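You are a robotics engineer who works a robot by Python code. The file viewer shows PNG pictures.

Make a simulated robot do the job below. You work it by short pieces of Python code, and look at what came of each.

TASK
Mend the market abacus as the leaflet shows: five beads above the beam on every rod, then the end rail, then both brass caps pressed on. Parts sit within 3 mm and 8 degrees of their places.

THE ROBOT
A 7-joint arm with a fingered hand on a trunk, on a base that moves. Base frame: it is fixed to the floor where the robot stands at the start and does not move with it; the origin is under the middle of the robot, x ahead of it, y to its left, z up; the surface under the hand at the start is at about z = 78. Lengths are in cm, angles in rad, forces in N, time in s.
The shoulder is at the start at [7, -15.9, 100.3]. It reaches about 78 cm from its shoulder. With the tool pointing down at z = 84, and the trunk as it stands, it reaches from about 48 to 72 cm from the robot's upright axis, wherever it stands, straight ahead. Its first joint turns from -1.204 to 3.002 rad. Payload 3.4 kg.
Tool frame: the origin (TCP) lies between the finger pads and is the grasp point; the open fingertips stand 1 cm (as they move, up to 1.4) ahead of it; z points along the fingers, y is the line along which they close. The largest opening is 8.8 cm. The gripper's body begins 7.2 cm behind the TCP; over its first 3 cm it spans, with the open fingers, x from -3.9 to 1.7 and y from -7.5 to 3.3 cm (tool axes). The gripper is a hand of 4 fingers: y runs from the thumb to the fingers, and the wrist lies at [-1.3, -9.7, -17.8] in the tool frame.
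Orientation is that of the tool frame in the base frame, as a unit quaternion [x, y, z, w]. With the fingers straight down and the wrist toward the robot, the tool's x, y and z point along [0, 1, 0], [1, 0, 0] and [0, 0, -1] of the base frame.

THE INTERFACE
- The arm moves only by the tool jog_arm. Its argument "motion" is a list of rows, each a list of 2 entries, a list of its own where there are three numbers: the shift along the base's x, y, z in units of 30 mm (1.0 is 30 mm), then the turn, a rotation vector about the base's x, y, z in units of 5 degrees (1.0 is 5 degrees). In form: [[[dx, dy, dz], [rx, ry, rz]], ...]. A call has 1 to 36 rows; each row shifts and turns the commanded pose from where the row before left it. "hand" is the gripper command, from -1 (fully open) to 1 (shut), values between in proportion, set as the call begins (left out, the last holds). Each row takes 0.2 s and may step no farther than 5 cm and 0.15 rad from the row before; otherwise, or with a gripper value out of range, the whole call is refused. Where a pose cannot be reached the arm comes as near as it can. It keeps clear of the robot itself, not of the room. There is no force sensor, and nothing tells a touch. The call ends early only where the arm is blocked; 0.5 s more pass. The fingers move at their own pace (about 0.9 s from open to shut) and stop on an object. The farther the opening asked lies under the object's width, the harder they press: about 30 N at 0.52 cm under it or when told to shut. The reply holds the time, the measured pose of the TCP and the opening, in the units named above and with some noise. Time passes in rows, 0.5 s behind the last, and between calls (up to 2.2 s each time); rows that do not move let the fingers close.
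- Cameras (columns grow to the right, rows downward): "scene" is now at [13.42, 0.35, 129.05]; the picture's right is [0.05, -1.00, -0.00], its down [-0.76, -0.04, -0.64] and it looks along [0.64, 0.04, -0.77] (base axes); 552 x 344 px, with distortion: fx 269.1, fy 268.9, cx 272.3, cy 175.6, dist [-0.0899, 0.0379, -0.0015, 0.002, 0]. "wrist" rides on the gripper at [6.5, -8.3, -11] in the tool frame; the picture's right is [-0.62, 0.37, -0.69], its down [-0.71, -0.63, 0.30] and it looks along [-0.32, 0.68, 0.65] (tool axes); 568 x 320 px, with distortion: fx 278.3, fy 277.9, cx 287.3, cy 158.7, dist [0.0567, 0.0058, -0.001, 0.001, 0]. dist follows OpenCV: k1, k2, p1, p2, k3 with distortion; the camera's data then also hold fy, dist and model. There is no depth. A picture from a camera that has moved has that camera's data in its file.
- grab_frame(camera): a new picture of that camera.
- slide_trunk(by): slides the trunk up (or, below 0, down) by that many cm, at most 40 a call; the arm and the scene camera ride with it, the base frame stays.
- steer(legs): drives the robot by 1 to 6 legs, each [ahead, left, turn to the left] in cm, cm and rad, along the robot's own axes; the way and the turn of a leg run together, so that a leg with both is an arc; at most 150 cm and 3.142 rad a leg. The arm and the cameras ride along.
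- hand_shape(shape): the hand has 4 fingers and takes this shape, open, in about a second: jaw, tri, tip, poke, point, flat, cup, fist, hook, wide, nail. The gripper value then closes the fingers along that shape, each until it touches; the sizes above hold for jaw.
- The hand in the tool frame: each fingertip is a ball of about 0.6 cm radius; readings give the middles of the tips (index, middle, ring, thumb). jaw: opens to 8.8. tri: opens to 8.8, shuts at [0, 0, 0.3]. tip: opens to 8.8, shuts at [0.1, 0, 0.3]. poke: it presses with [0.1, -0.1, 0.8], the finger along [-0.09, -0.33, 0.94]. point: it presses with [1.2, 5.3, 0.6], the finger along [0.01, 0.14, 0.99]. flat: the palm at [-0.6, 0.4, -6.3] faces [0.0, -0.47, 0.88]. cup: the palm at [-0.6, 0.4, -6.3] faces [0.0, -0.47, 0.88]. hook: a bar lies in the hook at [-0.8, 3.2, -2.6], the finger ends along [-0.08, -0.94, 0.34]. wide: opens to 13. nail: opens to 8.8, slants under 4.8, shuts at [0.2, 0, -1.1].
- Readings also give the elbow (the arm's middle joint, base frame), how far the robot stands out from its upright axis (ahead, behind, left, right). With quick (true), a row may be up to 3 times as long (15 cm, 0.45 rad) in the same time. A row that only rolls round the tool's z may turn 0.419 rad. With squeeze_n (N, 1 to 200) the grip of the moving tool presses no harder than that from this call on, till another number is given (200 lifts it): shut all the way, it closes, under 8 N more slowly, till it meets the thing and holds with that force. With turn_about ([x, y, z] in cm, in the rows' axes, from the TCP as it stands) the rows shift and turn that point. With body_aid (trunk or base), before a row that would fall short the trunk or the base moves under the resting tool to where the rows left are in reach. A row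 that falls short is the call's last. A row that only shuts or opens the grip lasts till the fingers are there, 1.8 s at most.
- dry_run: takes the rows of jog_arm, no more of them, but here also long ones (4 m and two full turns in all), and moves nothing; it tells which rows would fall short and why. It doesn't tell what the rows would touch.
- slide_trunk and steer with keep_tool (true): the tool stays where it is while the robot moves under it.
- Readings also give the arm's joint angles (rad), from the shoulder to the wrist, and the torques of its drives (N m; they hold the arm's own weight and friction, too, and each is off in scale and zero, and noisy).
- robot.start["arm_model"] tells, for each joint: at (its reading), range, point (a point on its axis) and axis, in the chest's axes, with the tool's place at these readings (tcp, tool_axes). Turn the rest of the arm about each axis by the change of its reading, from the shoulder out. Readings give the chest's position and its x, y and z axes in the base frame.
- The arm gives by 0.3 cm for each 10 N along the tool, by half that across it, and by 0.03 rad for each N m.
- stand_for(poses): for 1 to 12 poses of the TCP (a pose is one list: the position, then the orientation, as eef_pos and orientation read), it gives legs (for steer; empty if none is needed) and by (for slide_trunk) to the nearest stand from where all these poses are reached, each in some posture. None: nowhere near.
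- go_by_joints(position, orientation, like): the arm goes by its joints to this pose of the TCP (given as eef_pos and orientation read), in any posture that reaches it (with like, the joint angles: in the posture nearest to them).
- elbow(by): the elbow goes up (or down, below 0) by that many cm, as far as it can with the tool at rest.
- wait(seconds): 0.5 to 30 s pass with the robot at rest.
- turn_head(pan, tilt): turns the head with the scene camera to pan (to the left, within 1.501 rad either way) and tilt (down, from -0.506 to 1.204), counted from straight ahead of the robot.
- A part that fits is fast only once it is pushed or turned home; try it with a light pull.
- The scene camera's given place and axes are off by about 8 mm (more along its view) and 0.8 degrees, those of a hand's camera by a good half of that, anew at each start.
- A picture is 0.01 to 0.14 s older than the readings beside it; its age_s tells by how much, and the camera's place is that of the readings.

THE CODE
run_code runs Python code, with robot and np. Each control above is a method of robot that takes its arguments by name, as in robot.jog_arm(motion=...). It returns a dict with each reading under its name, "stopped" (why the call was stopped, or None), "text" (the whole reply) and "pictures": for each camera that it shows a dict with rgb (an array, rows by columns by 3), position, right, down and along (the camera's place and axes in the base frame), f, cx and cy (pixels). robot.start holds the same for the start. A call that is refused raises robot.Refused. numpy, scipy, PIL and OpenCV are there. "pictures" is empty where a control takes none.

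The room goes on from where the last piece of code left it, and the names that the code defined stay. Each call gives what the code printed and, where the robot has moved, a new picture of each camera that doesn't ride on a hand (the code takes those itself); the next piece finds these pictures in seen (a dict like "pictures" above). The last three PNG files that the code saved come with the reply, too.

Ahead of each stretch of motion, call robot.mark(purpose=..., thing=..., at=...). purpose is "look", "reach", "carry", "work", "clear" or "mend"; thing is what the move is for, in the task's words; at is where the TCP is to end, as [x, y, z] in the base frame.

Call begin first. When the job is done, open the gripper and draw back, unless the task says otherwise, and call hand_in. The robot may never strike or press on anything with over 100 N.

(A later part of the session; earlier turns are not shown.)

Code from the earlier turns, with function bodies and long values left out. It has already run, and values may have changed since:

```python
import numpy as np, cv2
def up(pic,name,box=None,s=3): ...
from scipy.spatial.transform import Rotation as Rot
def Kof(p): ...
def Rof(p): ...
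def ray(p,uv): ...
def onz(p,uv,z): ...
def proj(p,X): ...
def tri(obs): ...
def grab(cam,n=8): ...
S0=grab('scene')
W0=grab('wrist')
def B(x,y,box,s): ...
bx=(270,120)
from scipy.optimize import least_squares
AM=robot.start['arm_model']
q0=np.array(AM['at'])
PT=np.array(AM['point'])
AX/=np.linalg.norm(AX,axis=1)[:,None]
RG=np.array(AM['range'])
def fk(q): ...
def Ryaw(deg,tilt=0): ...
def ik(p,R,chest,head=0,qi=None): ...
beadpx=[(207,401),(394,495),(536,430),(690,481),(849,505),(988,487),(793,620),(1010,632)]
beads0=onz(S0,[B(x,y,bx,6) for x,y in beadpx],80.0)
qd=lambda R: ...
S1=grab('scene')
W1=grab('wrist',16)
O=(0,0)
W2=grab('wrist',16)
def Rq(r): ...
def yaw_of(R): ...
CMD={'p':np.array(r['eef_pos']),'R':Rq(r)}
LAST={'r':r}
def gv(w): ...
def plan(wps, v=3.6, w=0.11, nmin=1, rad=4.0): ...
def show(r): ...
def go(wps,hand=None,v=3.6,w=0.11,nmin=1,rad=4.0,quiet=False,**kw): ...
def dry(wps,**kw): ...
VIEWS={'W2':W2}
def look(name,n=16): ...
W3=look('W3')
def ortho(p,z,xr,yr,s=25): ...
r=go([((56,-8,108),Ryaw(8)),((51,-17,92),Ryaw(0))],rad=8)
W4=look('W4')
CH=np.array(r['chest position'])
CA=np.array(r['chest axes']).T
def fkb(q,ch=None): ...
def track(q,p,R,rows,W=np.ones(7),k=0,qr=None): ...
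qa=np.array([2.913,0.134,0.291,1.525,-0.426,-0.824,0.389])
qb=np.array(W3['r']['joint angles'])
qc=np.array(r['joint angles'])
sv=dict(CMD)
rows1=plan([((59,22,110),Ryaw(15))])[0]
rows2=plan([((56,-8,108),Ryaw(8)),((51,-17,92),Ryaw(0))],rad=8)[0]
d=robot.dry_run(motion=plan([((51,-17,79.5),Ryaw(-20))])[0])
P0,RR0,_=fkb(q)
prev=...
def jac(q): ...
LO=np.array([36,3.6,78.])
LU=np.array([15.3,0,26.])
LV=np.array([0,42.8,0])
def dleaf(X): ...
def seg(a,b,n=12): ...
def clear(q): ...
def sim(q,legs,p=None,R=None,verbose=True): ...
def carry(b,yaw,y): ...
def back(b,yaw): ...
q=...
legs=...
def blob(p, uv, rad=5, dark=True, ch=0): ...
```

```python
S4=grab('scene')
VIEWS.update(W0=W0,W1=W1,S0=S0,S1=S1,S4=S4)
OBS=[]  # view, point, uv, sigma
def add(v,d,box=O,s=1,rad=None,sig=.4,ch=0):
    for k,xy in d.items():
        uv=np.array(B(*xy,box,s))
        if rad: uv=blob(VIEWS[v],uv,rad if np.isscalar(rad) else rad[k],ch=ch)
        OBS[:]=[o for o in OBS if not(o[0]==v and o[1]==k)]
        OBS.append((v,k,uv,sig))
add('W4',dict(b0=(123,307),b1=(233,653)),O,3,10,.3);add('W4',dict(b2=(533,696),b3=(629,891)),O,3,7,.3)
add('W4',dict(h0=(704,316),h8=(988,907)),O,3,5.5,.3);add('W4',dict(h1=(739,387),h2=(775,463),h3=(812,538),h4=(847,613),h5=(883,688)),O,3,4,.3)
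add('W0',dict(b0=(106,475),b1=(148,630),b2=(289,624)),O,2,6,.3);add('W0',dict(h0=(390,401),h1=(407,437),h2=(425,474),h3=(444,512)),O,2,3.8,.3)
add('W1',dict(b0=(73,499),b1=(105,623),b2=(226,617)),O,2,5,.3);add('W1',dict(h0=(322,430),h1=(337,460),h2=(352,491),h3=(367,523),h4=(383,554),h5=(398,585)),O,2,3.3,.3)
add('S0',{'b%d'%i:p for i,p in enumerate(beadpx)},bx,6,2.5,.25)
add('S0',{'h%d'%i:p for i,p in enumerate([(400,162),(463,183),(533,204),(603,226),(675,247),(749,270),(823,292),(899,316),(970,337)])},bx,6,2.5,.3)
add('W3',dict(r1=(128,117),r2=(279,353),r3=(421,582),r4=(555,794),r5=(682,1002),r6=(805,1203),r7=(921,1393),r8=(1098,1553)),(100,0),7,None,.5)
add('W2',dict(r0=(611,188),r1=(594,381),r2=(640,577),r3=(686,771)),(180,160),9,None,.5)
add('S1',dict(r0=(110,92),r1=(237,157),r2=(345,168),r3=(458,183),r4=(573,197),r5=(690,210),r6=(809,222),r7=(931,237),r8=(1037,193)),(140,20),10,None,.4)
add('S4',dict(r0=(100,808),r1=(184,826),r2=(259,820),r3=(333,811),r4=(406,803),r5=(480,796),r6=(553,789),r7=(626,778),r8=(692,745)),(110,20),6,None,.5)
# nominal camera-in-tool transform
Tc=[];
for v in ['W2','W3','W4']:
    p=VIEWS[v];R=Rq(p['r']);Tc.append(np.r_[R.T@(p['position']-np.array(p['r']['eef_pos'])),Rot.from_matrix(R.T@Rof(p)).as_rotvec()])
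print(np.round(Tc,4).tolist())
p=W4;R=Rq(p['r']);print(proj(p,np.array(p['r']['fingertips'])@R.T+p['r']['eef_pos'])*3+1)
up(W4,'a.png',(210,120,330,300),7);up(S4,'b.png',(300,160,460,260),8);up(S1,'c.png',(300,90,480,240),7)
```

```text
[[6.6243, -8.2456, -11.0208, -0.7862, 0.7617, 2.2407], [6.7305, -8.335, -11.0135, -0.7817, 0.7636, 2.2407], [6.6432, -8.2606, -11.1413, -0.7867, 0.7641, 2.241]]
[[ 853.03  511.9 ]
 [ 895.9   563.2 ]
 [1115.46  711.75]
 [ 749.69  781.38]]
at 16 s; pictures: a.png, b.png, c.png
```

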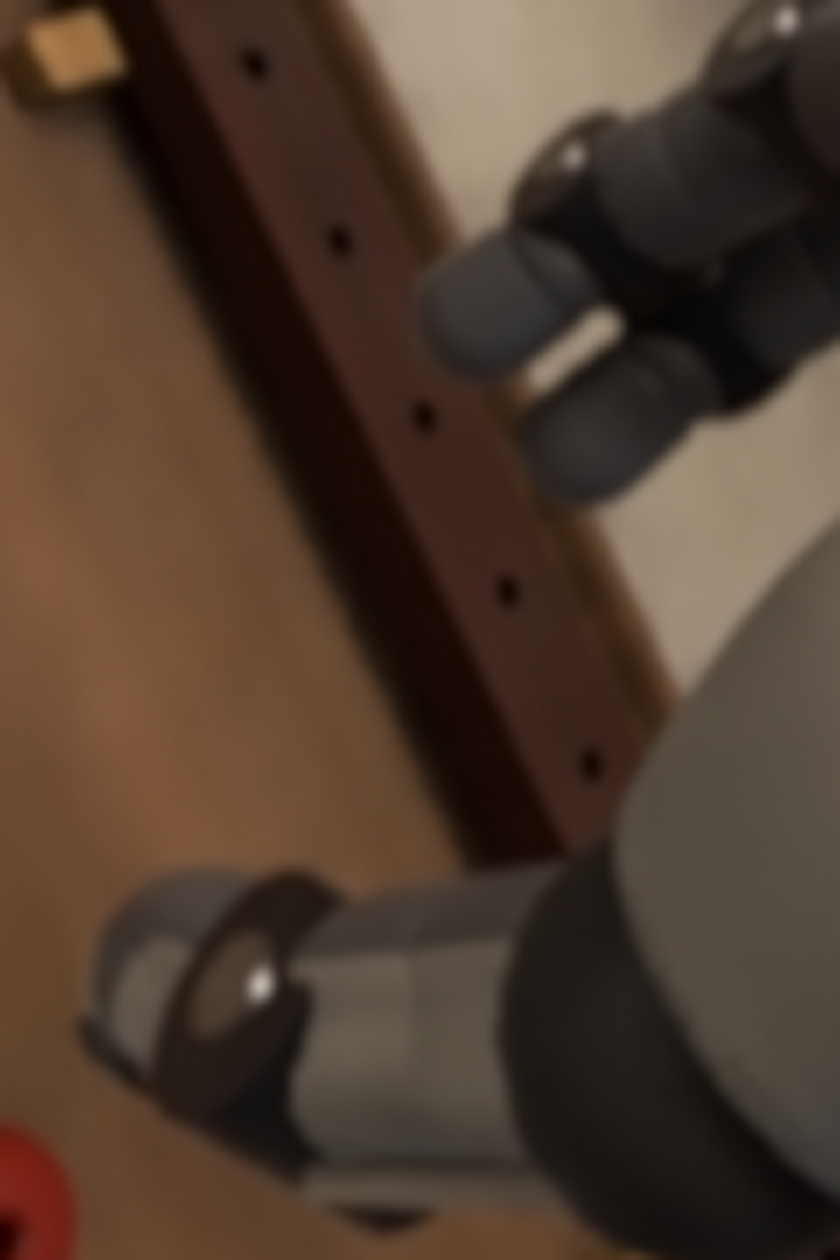

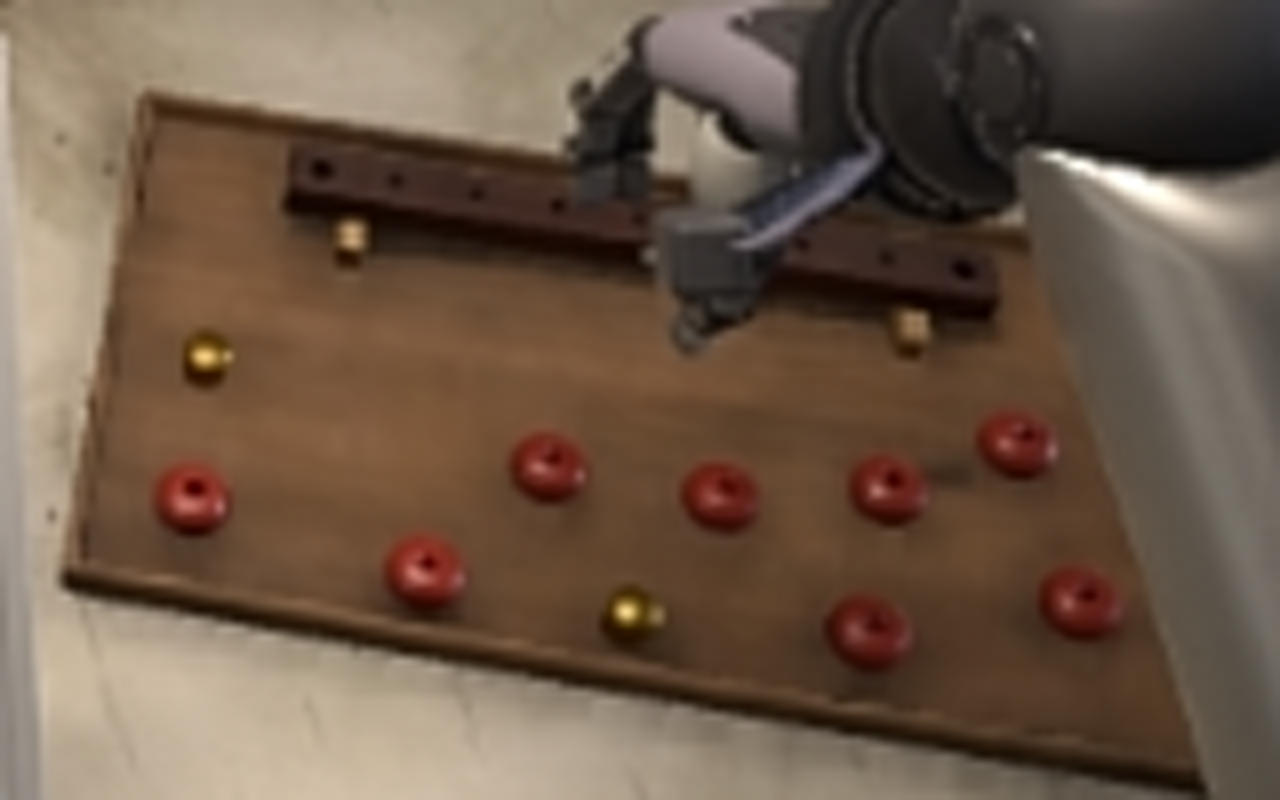

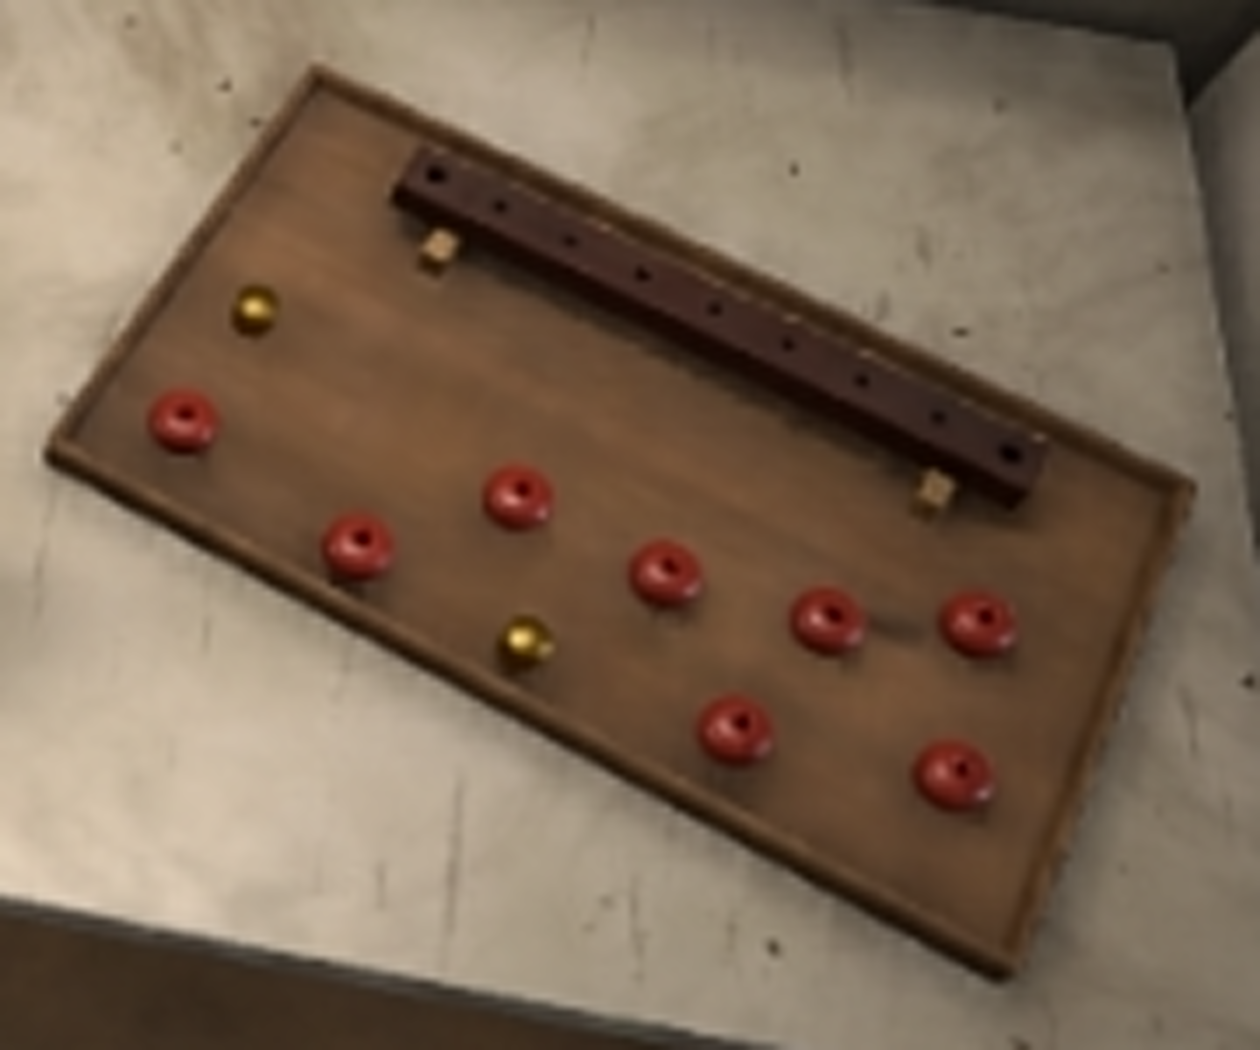

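```python
add('S1',{'b%d'%i:p for i,p in enumerate([(185,412),(362,537),(521,489),(670,566),(832,613),(986,615),(741,721),(961,769)])},(300,90),7,2.3,.25)
add('S1',{'h%d'%i:p for i,p in enumerate([(435,174),(500,206),(570,240),(642,274),(714,309),(787,344),(862,380),(937,416),(1009,453)])},(300,90),7,2.3,.3)
add('S4',{'b%d'%i:p for i,p in enumerate([(194,487),(427,563),(552,457),(727,485),(894,479),(1024,433),(873,622),(1088,594)])},(300,160),8,2.2,.3)
add('S4',dict(h0=(322,169),h1=(395,180),h2=(476,192),h3=(558,205),h7=(886,257),h8=(963,270)),(300,160),8,2.2,.3)
TCAM=np.mean(Tc,0);RC=Rot.from_rotvec(TCAM[3:]).as_matrix();tC=TCAM[:3]
FT=[(np.array([.75,2.84,.29]),np.array(B(487,312,(210,120),7)),1.),(np.array([-.72,2.78,.29]),np.array(B(586,440,(210,120),7)),1.)]
PRE={'W0','W1','S0','S1'}
def rod(v): return cv2.Rodrigues(np.array(v,float))[0]
def pj(p,Xc):
    x=Xc[:,0]/Xc[:,2];y=Xc[:,1]/Xc[:,2];k1,k2,p1,p2,k3=p['dist'];r2=x*x+y*y;f=1+k1*r2+k2*r2*r2
    return np.c_[p['f']*(x*f+2*p1*x*y+p2*(r2+2*x*x))+p['cx'],p['fy']*(y*f+p1*(r2+2*y*y)+2*p2*x*y)+p['cy']]
SOL=dict(w=np.zeros(6),s=np.zeros(6),pre=np.zeros(3),ab=np.array([66,31,97.,0,1.7]),rail=np.array([60.5,-24.5,80.3,-.37]),sp=np.array([3.,12.]),bz=np.array([79.8]))
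for i in range(8): SOL['b%d'%i]=beads0[i,:2].copy()
def offs(S): return np.r_[S['sp'][1],S['sp'][0]*np.arange(3,-4,-1),-S['sp'][1]]
def point(S,k):
    if k[0]=='b': return np.r_[S[k],S['bz']]
    if k[0]=='r':
        i=int(k[1]);a=S['ab'];o=offs(S)[i];return np.array([a[0]-o*np.sin(a[3]),a[1]+o*np.cos(a[3]),a[2]+(a[4] if i in(0,8) else 0)])
    if k[0]=='h':
        a=S['rail'];o=offs(S)[int(k[1])];return np.array([a[0]-o*np.sin(a[3]),a[1]+o*np.cos(a[3]),a[2]])
    return S[k]
def campose(S,v,own=True):
    p=VIEWS[v]
    if '_R' not in p: p['_R']=Rof(p)
    d=S['w'] if v[0]=='W' else S['s'];R=p['_R'];t=p['position']+R@d[:3];R=R@rod(d[3:])
    if v in PRE: Rp=rod([0,0,S['pre'][2]]);R=Rp@R;t=Rp@t+np.r_[S['pre'][:2],0]
    if own and 'n'+v in S: n=S['n'+v];t=t+n[:3];R=rod(n[3:])@R
    return R,t
def cal(v,own=True):
    R,t=campose(SOL,v,own);p=dict(VIEWS[v]);p.update(position=t,right=R[:,0],down=R[:,1],along=R[:,2]);return p
def BA(sp=.04,sr=.0008,verbose=True,use=None):
    ob=[o for o in OBS if use is None or use(o)]
    vs=sorted({o[0] for o in ob})
    for v in vs: SOL.setdefault('n'+v,np.zeros(6))
    keys=[k for k in SOL if k[0]!='n' or k[1:] in vs];sz=[len(SOL[k]) for k in keys];ix=np.r_[0,np.cumsum(sz)]
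    un=lambda x:{k:x[ix[i]:ix[i+1]] for i,k in enumerate(keys)}
    by={v:[o for o in ob if o[0]==v] for v in vs}
    def res(x,det=False):
        S=un(x);out=[];D={}
        for v in vs:
            R,t=campose(S,v);X=np.array([point(S,o[1]) for o in by[v]]);e=pj(VIEWS[v],(X-t)@R)-np.array([o[2] for o in by[v]]);D[v]=e
            out.append((e/np.array([o[3] for o in by[v]])[:,None]).ravel());f=1 if v[0]=='W' else 3
            out.append(S['n'+v]/(f*np.r_[[sp]*3,[sr]*3]))
        R=RC@rod(S['w'][3:]);t=tC+RC@S['w'][:3]
        e=pj(W4,(np.array([f[0] for f in FT])-t)@R)-np.array([f[1] for f in FT]);D['FT']=e;out.append((e/np.array([f[2] for f in FT])[:,None]).ravel())
        out+=[S['w']/np.r_[[.4]*3,[.007]*3],S['s']/np.r_[[.7]*3,[.012]*3],S['pre']/[.3,.3,.004]]
        return D if det else np.concatenate(out)
    r_=least_squares(res,np.concatenate([SOL[k] for k in keys]),loss='soft_l1',f_scale=2,x_scale='jac');SOL.update(un(r_.x))
    sd=un(np.sqrt(np.diag(np.linalg.pinv(r_.jac.T@r_.jac))))
    D=res(r_.x,True)
    if verbose:
        print('cost',round(r_.cost,1),len(r_.fun)-len(r_.x))
        for k in keys:
            if k[0]!='n': print(k,np.round(SOL[k],3).tolist(),'+-',np.round(sd[k],3).tolist())
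        for v in D: print(v,'rms %.2f'%np.sqrt((D[v]**2).mean()),'max %.2f'%np.abs(D[v]).max(),np.round(SOL['n'+v]*[1,1,1,100,100,100],2) if v!='FT' else D[v].ravel())
    return D
D=BA()
```

```text
cost 27.3 186
w [0.363, 0.327, 0.573, -0.001, 0.002, -0.004] +- [0.073, 0.061, 0.289, 0.003, 0.004, 0.002]
s [0.239, -0.286, -0.57, 0.006, -0.008, 0.008] +- [0.226, 0.273, 0.231, 0.004, 0.003, 0.002]
pre [-0.002, 0.121, 0.0] +- [0.087, 0.103, 0.002]
ab [64.987, 30.776, 99.252, -0.021, 1.494] +- [0.251, 0.084, 0.254, 0.004, 0.05]
rail [60.161, -23.951, 81.58, -0.39] +- [0.211, 0.155, 0.252, 0.004]
sp [2.993, 11.759] +- [0.009, 0.033]
bz [80.36] +- [0.26]
b0 [52.29, -4.532] +- [0.214, 0.12]
b1 [48.1, -11.4] +- [0.2, 0.126]
b2 [51.337, -17.159] +- [0.203, 0.139]
b3 [49.1, -22.604] +- [0.197, 0.153]
b4 [48.288, -28.483] +- [0.203, 0.169]
b5 [49.211, -34.058] +- [0.206, 0.185]
b6 [43.208, -25.048] +- [0.192, 0.16]
b7 [42.911, -32.706] +- [0.193, 0.179]
S0 rms 0.13 max 0.28 [ 0.04 -0.01  0.03  0.02 -0.05 -0.08]
S1 rms 0.13 max 0.42 [-0.02 -0.02 -0.   -0.03  0.03 -0.03]
S4 rms 0.15 max 0.37 [-0.02  0.02 -0.    0.04 -0.01  0.11]
W0 rms 0.10 max 0.26 [-0.03 -0.01 -0.01 -0.01  0.05  0.02]
W1 rms 0.10 max 0.21 [ 0.03  0.01  0.02  0.02 -0.07 -0.02]
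W2 rms 0.23 max 0.35 [-0.02  0.03 -0.02  0.04  0.05  0.03]
W3 rms 0.17 max 0.33 [ 0.03 -0.07  0.01 -0.05 -0.03 -0.05]
W4 rms 0.17 max 0.55 [-0.    0.02 -0.01 -0.01  0.02  0.02]
FT rms 0.32 max 0.44 [-0.27  0.37  0.44  0.  ]
at 16 s; pictures: none, as the robot has not moved
```

```python
robot.mark(purpose='reach',thing='first bead',at=[51.34,-17.16,83.3])
r=go([((51.34,-17.16,83.3),Ryaw(-20))],v=2.5)
W5=look('W5');up(W5,'a.png',None,3)
def autoadd(v,keys,rw,sig=.3,maxd=4):
    p=cal(v);out={}
    for k in keys:
        X=point(SOL,k);uv=proj(p,X)[0];d=(X-p['position'])@p['along']
        if d<0 or not(6<uv[0]<561 and 6<uv[1]<313): continue
        rad=rw*p['f']/d+2
        try: u2=blob(p,uv,rad)
        except Exception: continue
        if np.linalg.norm(u2-uv)<maxd:
            OBS[:]=[o for o in OBS if not(o[0]==v and o[1]==k)];OBS.append((v,k,u2,sig));out[k]=(u2.round(1).tolist(),(u2-uv).round(1).tolist())
    return out
p=cal('W5')
for k in ['b%d'%i for i in range(8)]+['h%d'%i for i in range(9)]: print(k,proj(p,point(SOL,k))[0]*3+1)
```

```text
t 17.9 stop None pos [51.49, -17.09, 83.4] err [0.15 0.07 0.1 ] rot err [ 0.16 -0.03 -0.04] w 4.31 
   q [2.046, 2.51, 1.094, 2.066, -2.4, -1.087, 0.728] elb [12.89, -20.25, 101.32] chz 112.35 
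   tq [-3.07, -4.65, 5.13, 1.71, -0.16, 0.4, 0.04] tips [[0.75, 2.84, 0.29], [-0.72, 2.78, 0.29], [-2.09, -0.64, -4.62], [0.03, -2.88, 0.18]]
b0 [-190.97  200.87]
b1 [312.13 742.49]
b2 [713.08 657.06]
b3 [890.81 843.16]
b4 [1051.81  935.17]
b5 [1167.79  933.77]
b6 [ 944.32 1218.14]
b7 [1161.11 1241.05]
h0 [732.65  71.57]
h1 [804.42 171.39]
h2 [874.79 268.65]
h3 [939.4 357.4]
h4 [999.25 439.19]
h5 [1055.14  515.16]
h6 [1107.65  586.21]
h7 [1157.27  653.05]
h8 [1201.14  711.9 ]
at 18 s; pictures: scene, a.png
```

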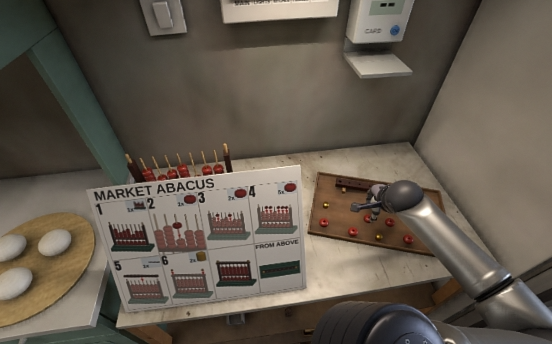

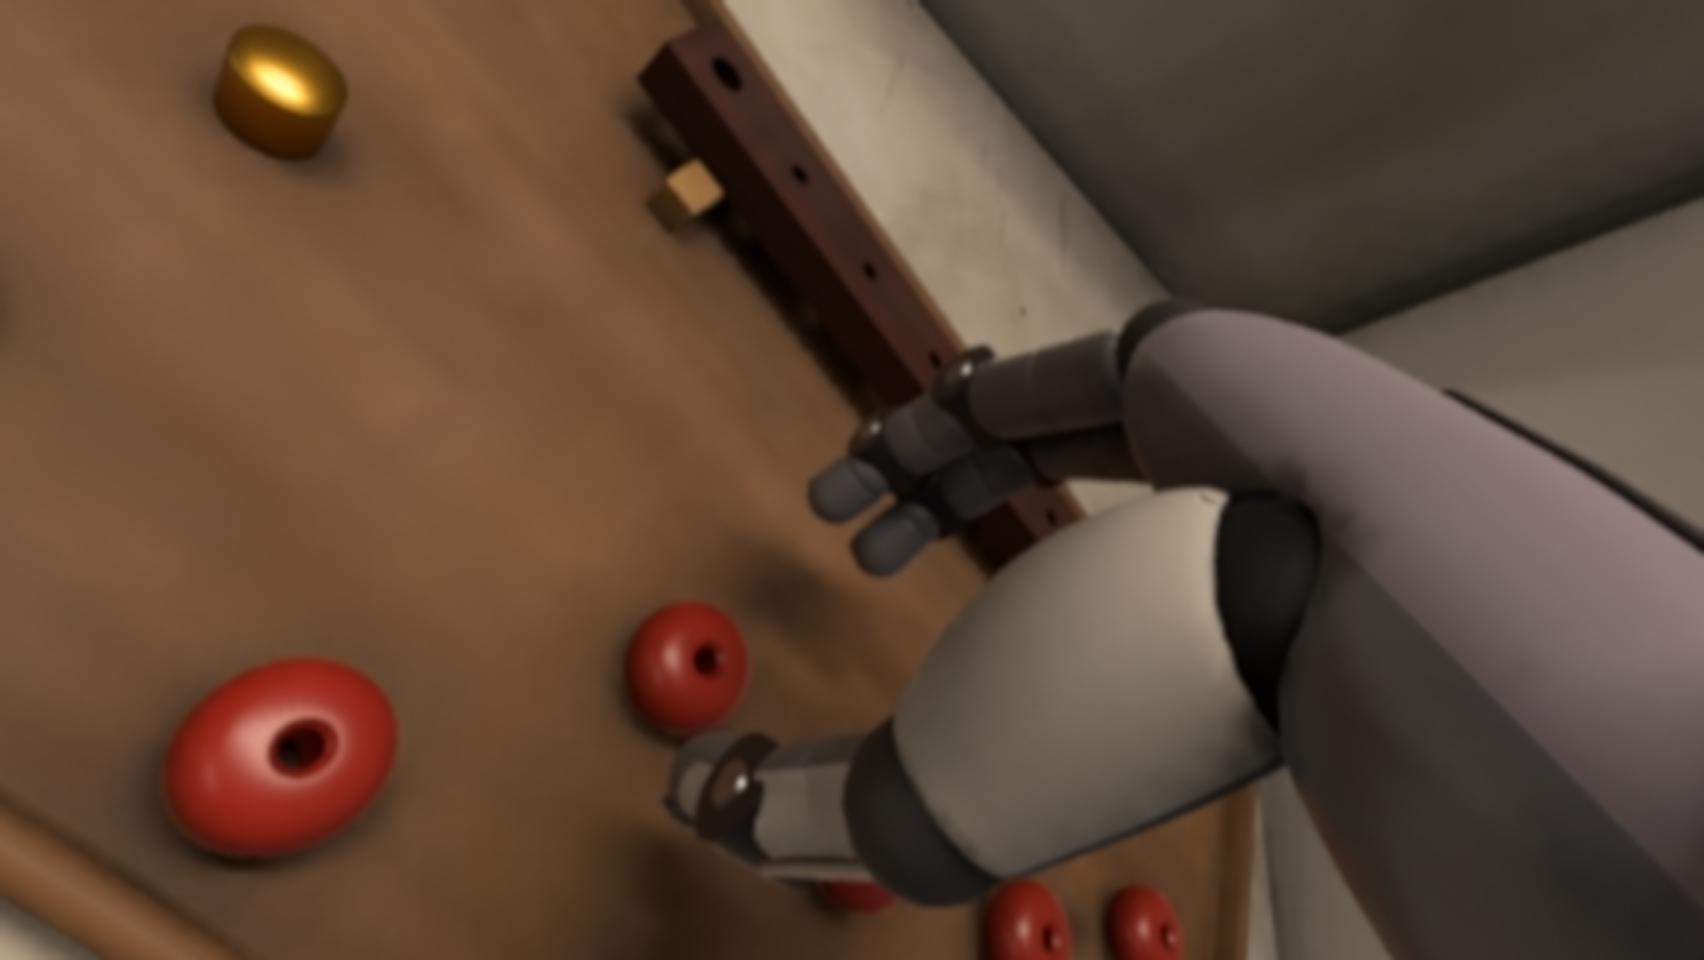

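```python
print(autoadd('W5',['h1','h2','h3','h5'],.25),autoadd('W5',['h0'],.42))
add('W5',dict(b1=(304,747),b2=(707,660)),O,3,None,.5);add('W5',dict(b4=(1051,938),b5=(1168,936)),O,3,None,.8)
D=BA()
from scipy.ndimage import map_coordinates,gaussian_filter
def redness(p):
    im=p['rgbf'];return im[...,0]-1.5*im[...,1]
def outline(p,c,r0,r1,angs,f=None):
    f=redness(p) if f is None else f;pts=[]
    for a in angs:
        t=np.arange(r0,r1,.1);x=c[0]+t*np.cos(a);y=c[1]+t*np.sin(a);s=map_coordinates(f,[y,x],order=3,mode='nearest')
        g=np.gradient(gaussian_filter(s,3));ok=np.where(s>.35*s.max())[0][-1];lo=max(0,ok-25);i=lo+np.argmin(g[lo:ok+25]);pts.append((x[i],y[i]))
    return np.array(pts)
def bead_sd(p,uv,C,ax,a,h,n):
    # signed miss (cm) of pixel rays at a bead: support function of a superellipse of revolution
    d=ray(p,uv);o=p['position']-C;out=[]
    t0=-(d@o);ts=t0[:,None]+np.linspace(-1.2,1.2,121)[None]
    X=o+ts[...,None]*d[:,None];z=X@ax;rr=np.sqrt(np.maximum((X**2).sum(-1)-z*z,0))
    g=((rr/a)**n+(np.abs(z)/h)**n)**(1/n);i=g.argmin(1);k=np.arange(len(i))
    return (g[k,i]-1)*np.sqrt((X[k,i]**2).sum(-1))/g[k,i]
data=[]
for v,k,c,r0,r1 in [('W5','b1',(281,757),22,48),('W5','b2',(687,667),14,27),('W4','b0',(117,319),12,34),('W4','b1',(222,661),13,32),('W4','b2',(522,703),10,22),('W4','b3',(617,893),10,22)]:
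    p=cal(v);pts=outline(p,B(*c,O,3),r0,r1,np.linspace(0,2*np.pi,36,endpoint=False));data.append((p,k,pts))
def f(x): return np.concatenate([bead_sd(p,pts,np.r_[SOL[k]+x[4:6],SOL['bz']-x[3]],np.array([0,0,1.]),x[0],x[1],x[2]) for p,k,pts in data])
r_=least_squares(f,[1.25,.8,2.3,.75,0,0],loss='soft_l1',f_scale=.03);print(r_.x.round(3).tolist(),np.abs(r_.fun).reshape(len(data),-1).mean(1).round(3).tolist())
```

```text
{'h1': ([266.1, 57.7], [-1.7, 0.9]), 'h2': ([289.4, 89.9], [-1.8, 0.7]), 'h3': ([311.4, 120.0], [-1.4, 1.2]), 'h5': ([350.0, 172.0], [-1.4, 0.6])} {'h0': ([241.8, 24.2], [-2.0, 0.6])}
cost 32.2 204
w [0.405, 0.334, 0.629, -0.0, -0.001, -0.004] +- [0.065, 0.054, 0.202, 0.003, 0.003, 0.002]
s [0.301, -0.472, -0.579, 0.003, -0.01, 0.008] +- [0.218, 0.248, 0.172, 0.004, 0.003, 0.002]
pre [-0.014, 0.091, 0.0] +- [0.085, 0.092, 0.001]
ab [65.008, 30.815, 99.182, -0.02, 1.494] +- [0.177, 0.078, 0.195, 0.003, 0.05]
rail [60.184, -23.939, 81.443, -0.389] +- [0.13, 0.128, 0.178, 0.003]
sp [2.996, 11.783] +- [0.007, 0.027]
bz [80.297] +- [0.174]
b0 [52.267, -4.504] +- [0.128, 0.105]
b1 [48.083, -11.387] +- [0.119, 0.108]
b2 [51.324, -17.133] +- [0.12, 0.115]
b3 [49.09, -22.583] +- [0.12, 0.125]
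b4 [48.288, -28.479] +- [0.123, 0.14]
b5 [49.213, -34.05] +- [0.129, 0.151]
b6 [43.206, -25.05] +- [0.123, 0.138]
b7 [42.913, -32.709] +- [0.126, 0.152]
S0 rms 0.13 max 0.28 [ 0.04 -0.    0.02  0.04 -0.03 -0.08]
S1 rms 0.12 max 0.42 [-0.02 -0.02  0.02 -0.01  0.02 -0.04]
S4 rms 0.15 max 0.33 [-0.01  0.02 -0.01  0.01 -0.01  0.12]
W0 rms 0.11 max 0.26 [-0.03 -0.   -0.01 -0.    0.06  0.03]
W1 rms 0.10 max 0.20 [ 0.03  0.01  0.02  0.   -0.08 -0.02]
W2 rms 0.25 max 0.45 [-0.02  0.04 -0.01  0.04  0.03  0.03]
W3 rms 0.17 max 0.30 [ 0.02 -0.07  0.01 -0.05 -0.02 -0.04]
W4 rms 0.20 max 0.63 [-0.03  0.03 -0.04 -0.    0.07  0.02]
W5 rms 0.24 max 0.54 [ 0.02 -0.01  0.03 -0.01 -0.04 -0.01]
FT rms 0.39 max 0.54 [-0.23  0.47  0.54  0.17]
[1.261, 0.879, 2.218, 0.635, 0.011, 0.002] [0.01, 0.022, 0.022, 0.008, 0.012, 0.015]
at 18 s; pictures: none, as the robot has not moved
```

```python
def toolpose(p):
    R=Rof(p)@RC.T;return p['position']-R@tC,R
def tcp_now():
    return toolpose(robot.grab_frame(camera='wrist')['pictures']['wrist'])
t,R=toolpose(W5);print(t,t-CMD['p'],np.degrees(Rot.from_matrix(R@CMD['R'].T).as_rotvec()))
for v in ['W3','W4']: print(toolpose(VIEWS[v])[0]-VIEWS[v]['cmd'][0],np.array(VIEWS[v]['r']['eef_pos'])-VIEWS[v]['cmd'][0])
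tgt=np.r_[SOL['b2'],79.95]-.05*Ryaw(-20)[:,1]-(t-CMD['p'])
robot.mark(purpose='reach',thing='first bead',at=tgt.tolist())
r=go([(tgt,Ryaw(-20))],v=1.4,hand=gv(3.8))
W6=look('W6');print(toolpose(W6)[0]);up(W6,'a.png',(180,110,380,310),6)
```

```text
[ 51.38 -17.12  83.35] [0.04 0.04 0.05] [ 0.04 -0.04  0.01]
[0.01 0.22 0.04] [0.09 0.14 0.1 ]
[-0.24 -0.05  0.3 ] [-0.27 -0.01  0.2 ]
t 19.2 stop None pos [51.25, -17.09, 79.91] err [0.01 0.07 0.01] rot err [-0.09 -0.07  0.05] w 3.69 
   q [1.937, 2.456, 1.005, 2.023, -2.452, -0.939, 0.86] elb [13.76, -21.36, 103.29] chz 112.16 
   tq [-2.89, -3.76, 5.77, 1.88, -0.03, 0.37, 0.05] tips [[0.79, 2.5, 0.37], [-0.67, 2.51, 0.33], [-2.09, -0.64, -4.62], [-0.03, -2.6, 0.38]]
[ 51.14 -17.18  79.89]
at 19 s; pictures: scene, a.png
```

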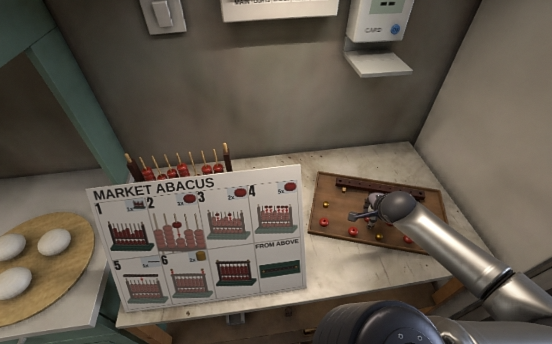

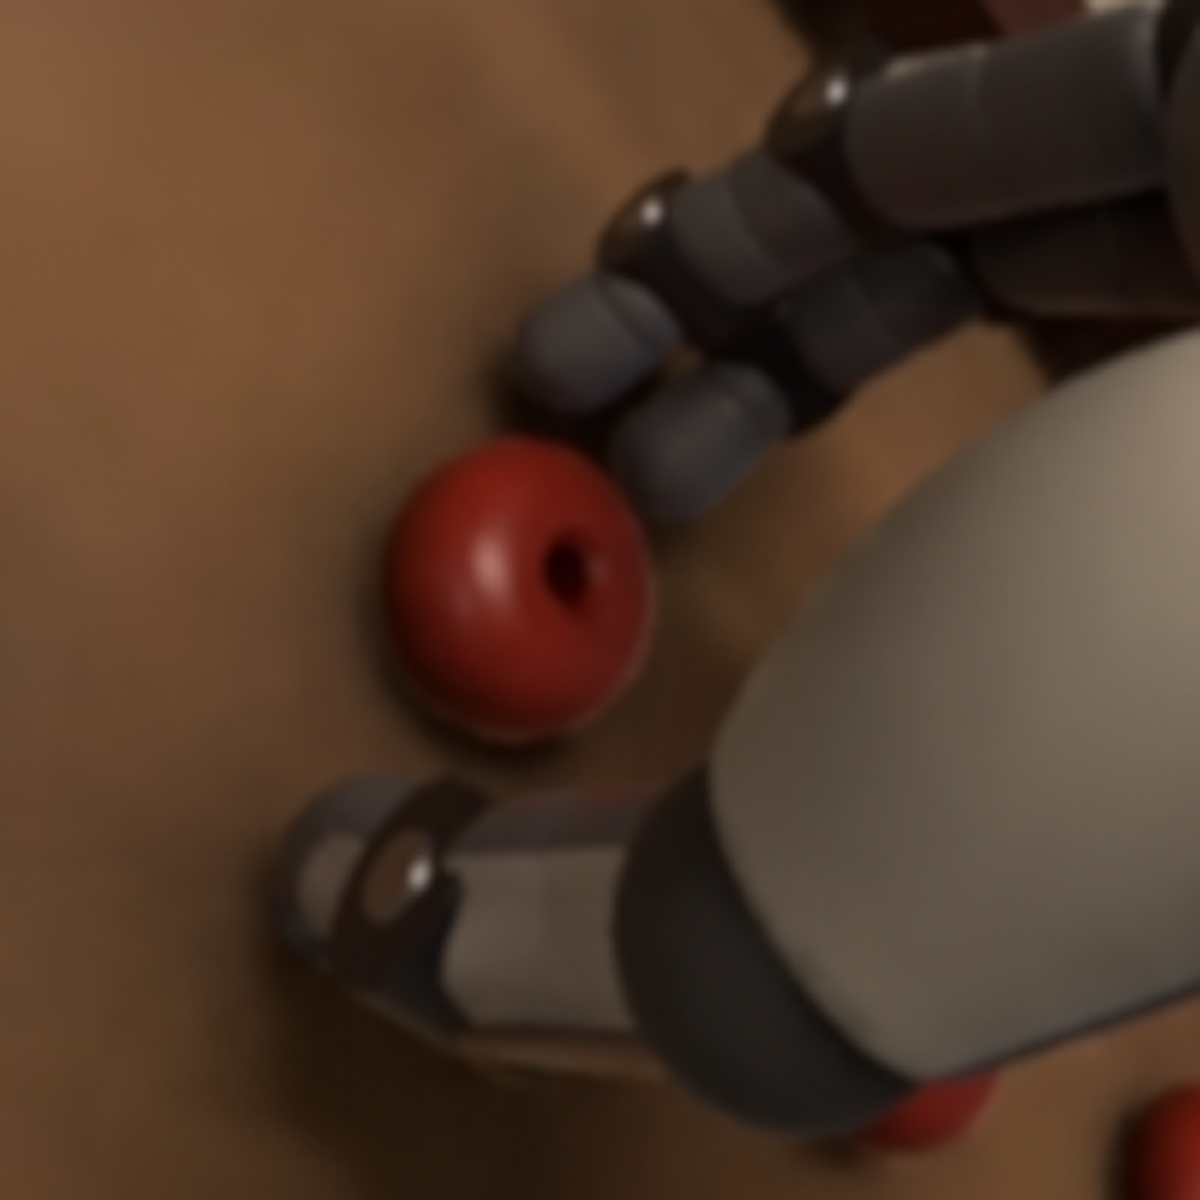

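```python
def grip(hand,sq=None,n=1):
    kw={} if sq is None else dict(squeeze_n=sq)
    r=robot.jog_arm(motion=[[[0,0,0],[0,0,0]]]*n,hand=hand,**kw);LAST['r']=r;show(r);return r
r=grip(1,8)
W7=look('W7');print(toolpose(W7)[0]);up(W7,'a.png',(180,110,380,310),6)
```

```text
t 20.8 stop None pos [51.28, -16.98, 80.08] err [0.04 0.18 0.18] rot err [-0.09 -0.07  0.05] w 1.73 
   q [1.937, 2.456, 1.007, 2.025, -2.452, -0.939, 0.86] elb [13.57, -21.36, 103.64] chz 112.17 
   tq [-3.11, -3.15, 4.84, 1.5, 0.07, 0.02, -0.07] tips [[0.78, 1.18, 0.27], [-0.71, 1.57, 0.28], [-2.11, -0.6, -5.05], [0.01, -1.53, 0.23]]
[ 51.15 -17.18  80.08]
at 21 s; pictures: scene, a.png
```

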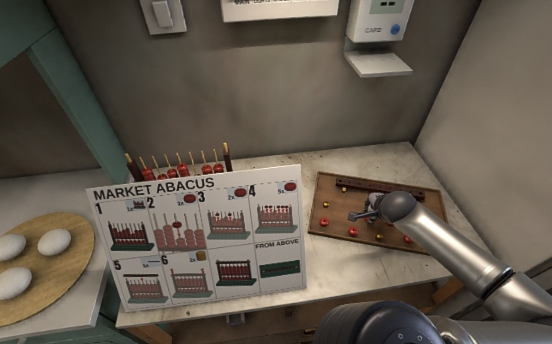

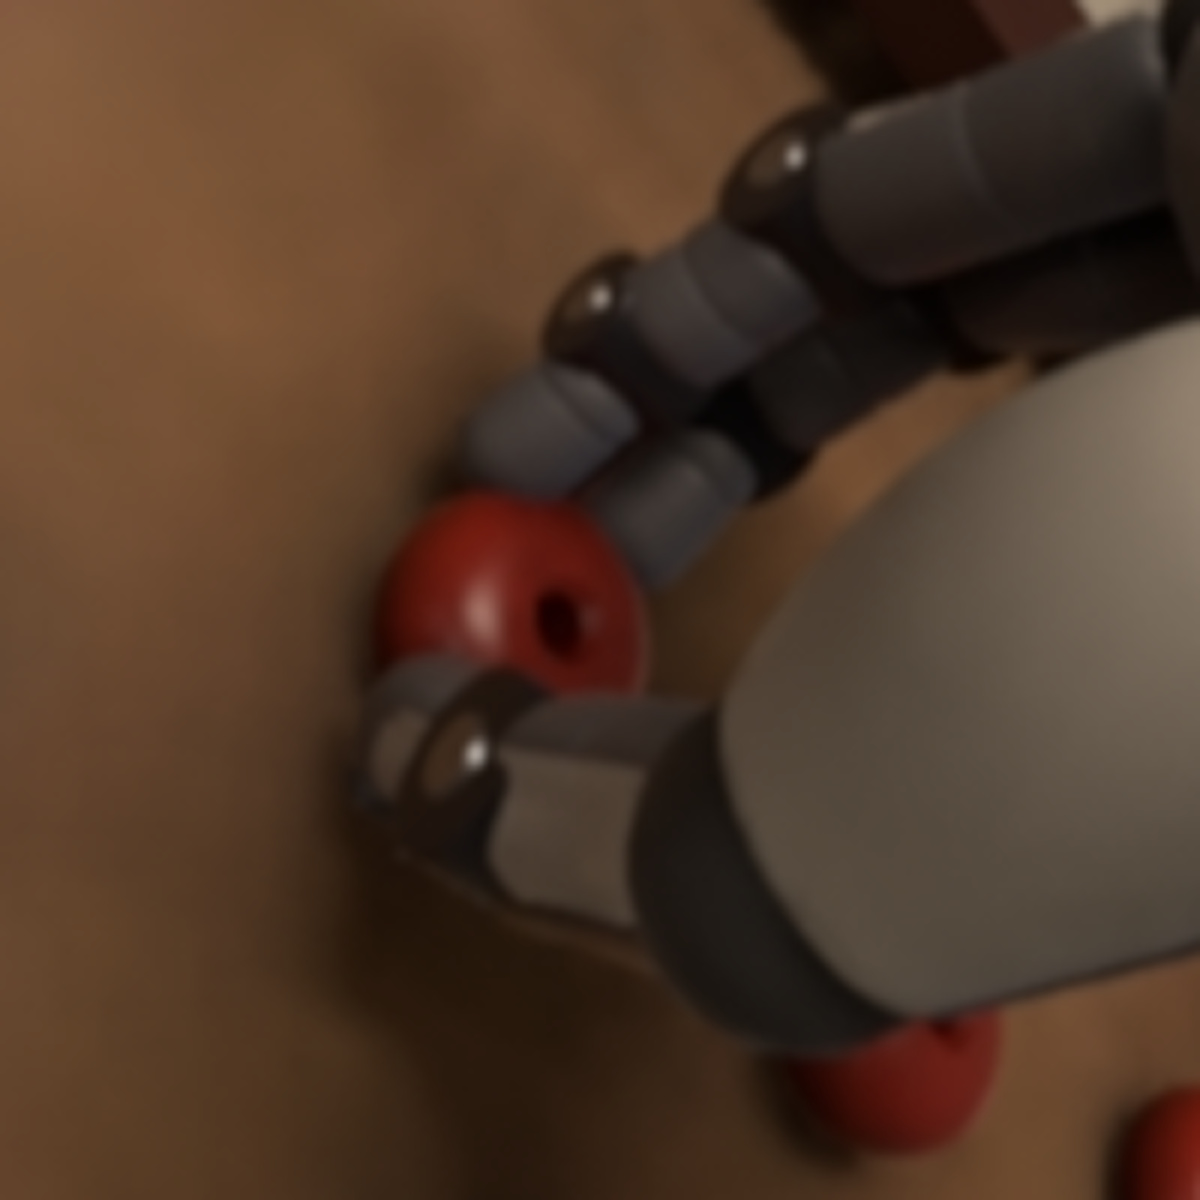

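```python
for v in ['W6','W7']:
    print(v,autoadd(v,['h0'],.42),autoadd(v,['h1','h2'],.25))
add('W6',dict(b2=(567,570)),(180,110),6,None,.5);add('W7',dict(b3=(945,1020)),(180,110),6,None,1.2)
FT+= [(np.array([.79,2.5,.37]),np.array(B(575,355,(180,110),6)),1.),(np.array([-.67,2.51,.33]),np.array(B(668,468,(180,110),6)),1.),(np.array([.78,1.18,.27]),np.array(B(520,448,(180,110),6)),1.)]
import inspect
PRI=dict(w=np.r_[.4,.4,.9,[.007]*3],s=np.r_[.7,.7,1.4,[.012]*3])
def BA(sp=.04,sr=.0008,verbose=True,use=None,fs=3):
    ob=[o for o in OBS if use is None or use(o)]
    vs=sorted({o[0] for o in ob})
    for v in vs: SOL.setdefault('n'+v,np.zeros(6))
    keys=[k for k in SOL if k[0]!='n' or k[1:] in vs];sz=[len(SOL[k]) for k in keys];ix=np.r_[0,np.cumsum(sz)]
    un=lambda x:{k:x[ix[i]:ix[i+1]] for i,k in enumerate(keys)}
    by={v:[o for o in ob if o[0]==v] for v in vs}
    def res(x,det=False):
        S=un(x);out=[];D={};pc={}
        for v in vs:
            R,t=campose(S,v)
            for o in by[v]:
                if o[1] not in pc: pc[o[1]]=point(S,o[1])
            X=np.array([pc[o[1]] for o in by[v]]);e=pj(VIEWS[v],(X-t)@R)-np.array([o[2] for o in by[v]]);D[v]=e
            out.append((e/np.array([o[3] for o in by[v]])[:,None]).ravel());f=1 if v[0]=='W' else fs
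            out.append(S['n'+v]/(f*np.r_[[sp]*3,[sr]*3]))
        R=RC@rod(S['w'][3:]);t=tC+RC@S['w'][:3]
        e=pj(W4,(np.array([f[0] for f in FT])-t)@R)-np.array([f[1] for f in FT]);D['FT']=e;out.append((e/np.array([f[2] for f in FT])[:,None]).ravel())
        out+=[S['w']/PRI['w'],S['s']/PRI['s'],S['pre']/[.3,.3,.004]]
        return D if det else np.concatenate(out)
    r_=least_squares(res,np.concatenate([SOL[k] for k in keys]),loss='soft_l1',f_scale=2,x_scale='jac',max_nfev=25);SOL.update(un(r_.x))
    sd=un(np.sqrt(np.diag(np.linalg.pinv(r_.jac.T@r_.jac))))
    D=res(r_.x,True)
    print('cost',round(r_.cost,1),len(r_.fun)-len(r_.x))
    for k in keys:
        if k[0]!='n' and (verbose or k in('w','bz','ab','sp')): print(k,np.round(SOL[k],3).tolist(),'+-',np.round(sd[k],3).tolist())
    if verbose:
        for v in D: print(v,'rms %.2f'%np.sqrt((D[v]**2).mean()),'max %.2f'%np.abs(D[v]).max(),np.round(SOL['n'+v]*[1,1,1,100,100,100],2) if v!='FT' else D[v].ravel())
    return D
D=BA(.003,.0001,False,fs=1);D=BA(.04,.0008)
BEAD=(1.261,.879,2.218)
def cam_tool():
    R=RC@rod(SOL['w'][3:]);t=tC+RC@SOL['w'][:3];p=dict(W4);p.update(position=t,right=R[:,0],down=R[:,1],along=R[:,2]);return p
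ct=cam_tool()
for v,c,angs in [('W6',(518,588),np.linspace(0,2*np.pi,36,endpoint=False)),('W7',(512,640),np.radians(np.r_[175:300:8,-40:20:8]))]:
    pts=outline(VIEWS[v],B(*c,(180,110),6),17,30,angs)
    r_=least_squares(lambda x:bead_sd(ct,pts,x,np.array([0,0,1.]),*BEAD),[0,0,.3],loss='soft_l1',f_scale=.03);print(v,r_.x,np.abs(r_.fun).mean())
    print(np.linalg.norm(np.array(VIEWS[v]['r']['fingertips'])-r_.x,axis=1))
up(W7,'a.png',None,3)
```

```text
W6 {} {'h1': ([299.0, 27.8], [-0.6, 1.4]), 'h2': ([323.4, 65.4], [-0.7, 1.4])}
W7 {} {'h1': ([298.2, 29.5], [0.9, 1.5]), 'h2': ([322.6, 66.7], [0.7, 1.3])}
cost 111.8 222
w [0.395, 0.289, 0.338, 0.004, -0.002, -0.002] +- [0.036, 0.038, 0.074, 0.001, 0.001, 0.001]
ab [64.74, 31.073, 99.508, -0.02, 1.47] +- [0.064, 0.04, 0.087, 0.003, 0.053]
sp [2.989, 11.8] +- [0.005, 0.018]
bz [80.401] +- [0.068]
cost 37.3 222
w [0.425, 0.285, 0.642, -0.001, -0.001, -0.005] +- [0.053, 0.044, 0.19, 0.003, 0.003, 0.002]
s [0.314, -0.51, -0.629, 0.002, -0.01, 0.008] +- [0.216, 0.244, 0.166, 0.004, 0.003, 0.002]
pre [-0.002, 0.095, 0.0] +- [0.085, 0.091, 0.001]
ab [65.028, 30.832, 99.16, -0.019, 1.496] +- [0.167, 0.073, 0.186, 0.003, 0.05]
rail [60.194, -23.968, 81.414, -0.388] +- [0.113, 0.122, 0.16, 0.003]
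sp [2.998, 11.794] +- [0.007, 0.024]
bz [80.278] +- [0.154]
b0 [52.263, -4.517] +- [0.112, 0.101]
b1 [48.08, -11.405] +- [0.103, 0.102]
b2 [51.324, -17.152] +- [0.103, 0.109]
b3 [49.083, -22.614] +- [0.103, 0.118]
b4 [48.287, -28.515] +- [0.108, 0.133]
b5 [49.214, -34.09] +- [0.113, 0.144]
b6 [43.202, -25.084] +- [0.109, 0.131]
b7 [42.911, -32.752] +- [0.113, 0.145]
S0 rms 0.13 max 0.29 [ 0.04 -0.    0.02  0.04 -0.02 -0.08]
S1 rms 0.12 max 0.43 [-0.03 -0.02  0.02 -0.01  0.03 -0.03]
S4 rms 0.14 max 0.33 [ 0.01  0.01 -0.02  0.   -0.02  0.12]
W0 rms 0.11 max 0.25 [-0.04 -0.   -0.01 -0.    0.07  0.02]
W1 rms 0.10 max 0.21 [ 0.03  0.01  0.02  0.01 -0.09 -0.02]
W2 rms 0.26 max 0.49 [-0.02  0.04 -0.01  0.05  0.03  0.04]
W3 rms 0.16 max 0.29 [ 0.02 -0.07  0.01 -0.05 -0.02 -0.04]
W4 rms 0.18 max 0.59 [-0.04  0.01 -0.04 -0.01  0.08 -0.01]
W5 rms 0.26 max 0.61 [-0.01 -0.03  0.02 -0.01 -0.02 -0.04]
W6 rms 0.12 max 0.25 [ 0.01 -0.01  0.05 -0.02 -0.03  0.01]
W7 rms 0.70 max 1.71 [ 0.03  0.05 -0.02  0.02  0.    0.04]
FT rms 0.72 max 1.69 [-0.34  1.05  0.43  0.76 -0.3   0.13  0.19 -1.69  0.42  0.08]
W6 [0.08 0.19 0.37] 0.011401348967916163
[2.42 2.44 5.5  2.79]
W7 [-0.13 -0.23  0.41] 0.013386369268504396
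[1.68 1.89 5.82 1.32]
at 21 s; pictures: a.png
```

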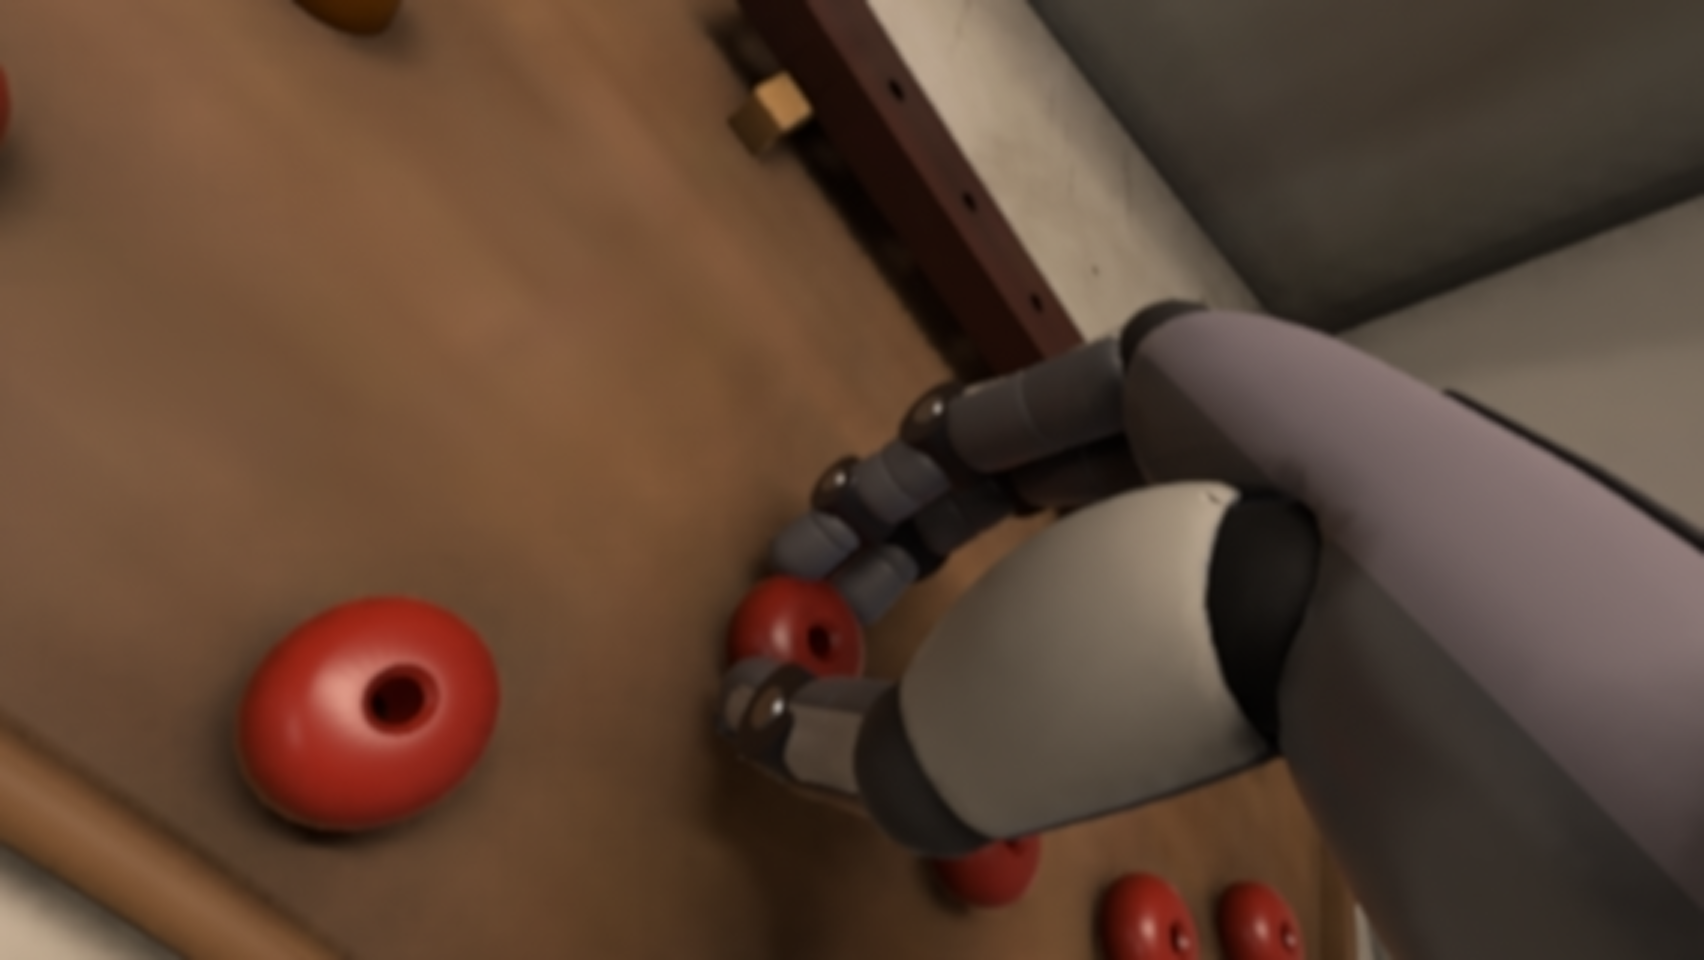

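```python
robot.mark(purpose='carry',thing='first bead to rod 5',at=[51.6,-16.8,83])
r=go([((51.6,-16.8,83),Ryaw(-19))],v=1.2)
W8=look('W8');up(W8,'a.png',(180,110,380,310),6)
def inhand(v,c=None,angs=np.radians(np.r_[175:300:6,-40:20:6]),pr=True):
    p=VIEWS[v];ct=cam_tool()
    if c is None:
        f=redness(p)[170:260,220:320];m=f>.5*f.max();ys,xs=np.nonzero(m);c=(xs.mean()+220,ys.mean()+170+5)
    pts=outline(p,c,14,31,angs)
    r_=least_squares(lambda x:bead_sd(ct,pts,x,np.array([0,0,1.]),*BEAD),[0,0,.3],loss='soft_l1',f_scale=.03)
    f=p['rgbf'][...,0];uv=proj(ct,r_.x-[0,0,.635])[0];h=blob(p,uv,7.5)
    if pr: print(v,'centre',r_.x,'res %.3f'%np.abs(r_.fun).mean(),'px',proj(ct,r_.x)[0],'hole',h,'hole-pred',h-uv,'tipdist',np.linalg.norm(np.array(p['r']['fingertips'])-r_.x,axis=1)[[0,1,3]])
    return r_.x,h,pts
for v in ['W6','W7','W8']: inhand(v)
```

```text
t 22.3 stop None pos [51.39, -16.75, 83.05] err [-0.21  0.05  0.05] rot err [-0.07  0.09  0.04] w 0.01 
   q [1.763, 2.403, 1.138, 2.073, -2.353, -0.923, 0.916] elb [14.33, -22.31, 107.2] chz 112.12 
   tq [-2.99, -1.37, 5.51, 1.55, -0.16, 0.28, 0.03] tips [[0.86, 0.33, 0.41], [-0.66, 0.54, 0.45], [-2.09, -0.6, -4.55], [0.02, -0.56, 0.3]]
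W6 centre [0.09 0.16 0.34] res 0.011 px [265.91 206.96] hole [273.97 204.81] hole-pred [0.09 0.17] tipdist [2.44 2.47 2.76]
W7 centre [-0.1  -0.28  0.34] res 0.015 px [264.71 215.79] hole [272.72 213.49] hole-pred [-0.06 -0.2 ] tipdist [1.71 1.95 1.26]
Traceback (most recent call last):
  File "code21", line 14, in <module>
    for v in ['W6','W7','W8']: inhand(v)
                               ~~~~~~^^^
  File "code21", line 11, in inhand
    f=p['rgbf'][...,0];uv=proj(ct,r_.x-[0,0,.635])[0];h=blob(p,uv,7.5)
                                                        ~~~~^^^^^^^^^^
  File "code13", line 11, in blob
    ys,xs=np.mgrid[max(0,y0-R):min(im.shape[0],y0+R+1),max(0,x0-R):min(im.shape[1],x0+R+1)]
          ~~~~~~~~^^^^^^^^^^^^^^^^^^^^^^^^^^^^^^^^^^^^^^^^^^^^^^^^^^^^^^^^^^^^^^^^^^^^^^^^^
ValueError: negative dimensions are not allowed
at 22 s; pictures: scene, a.png
```

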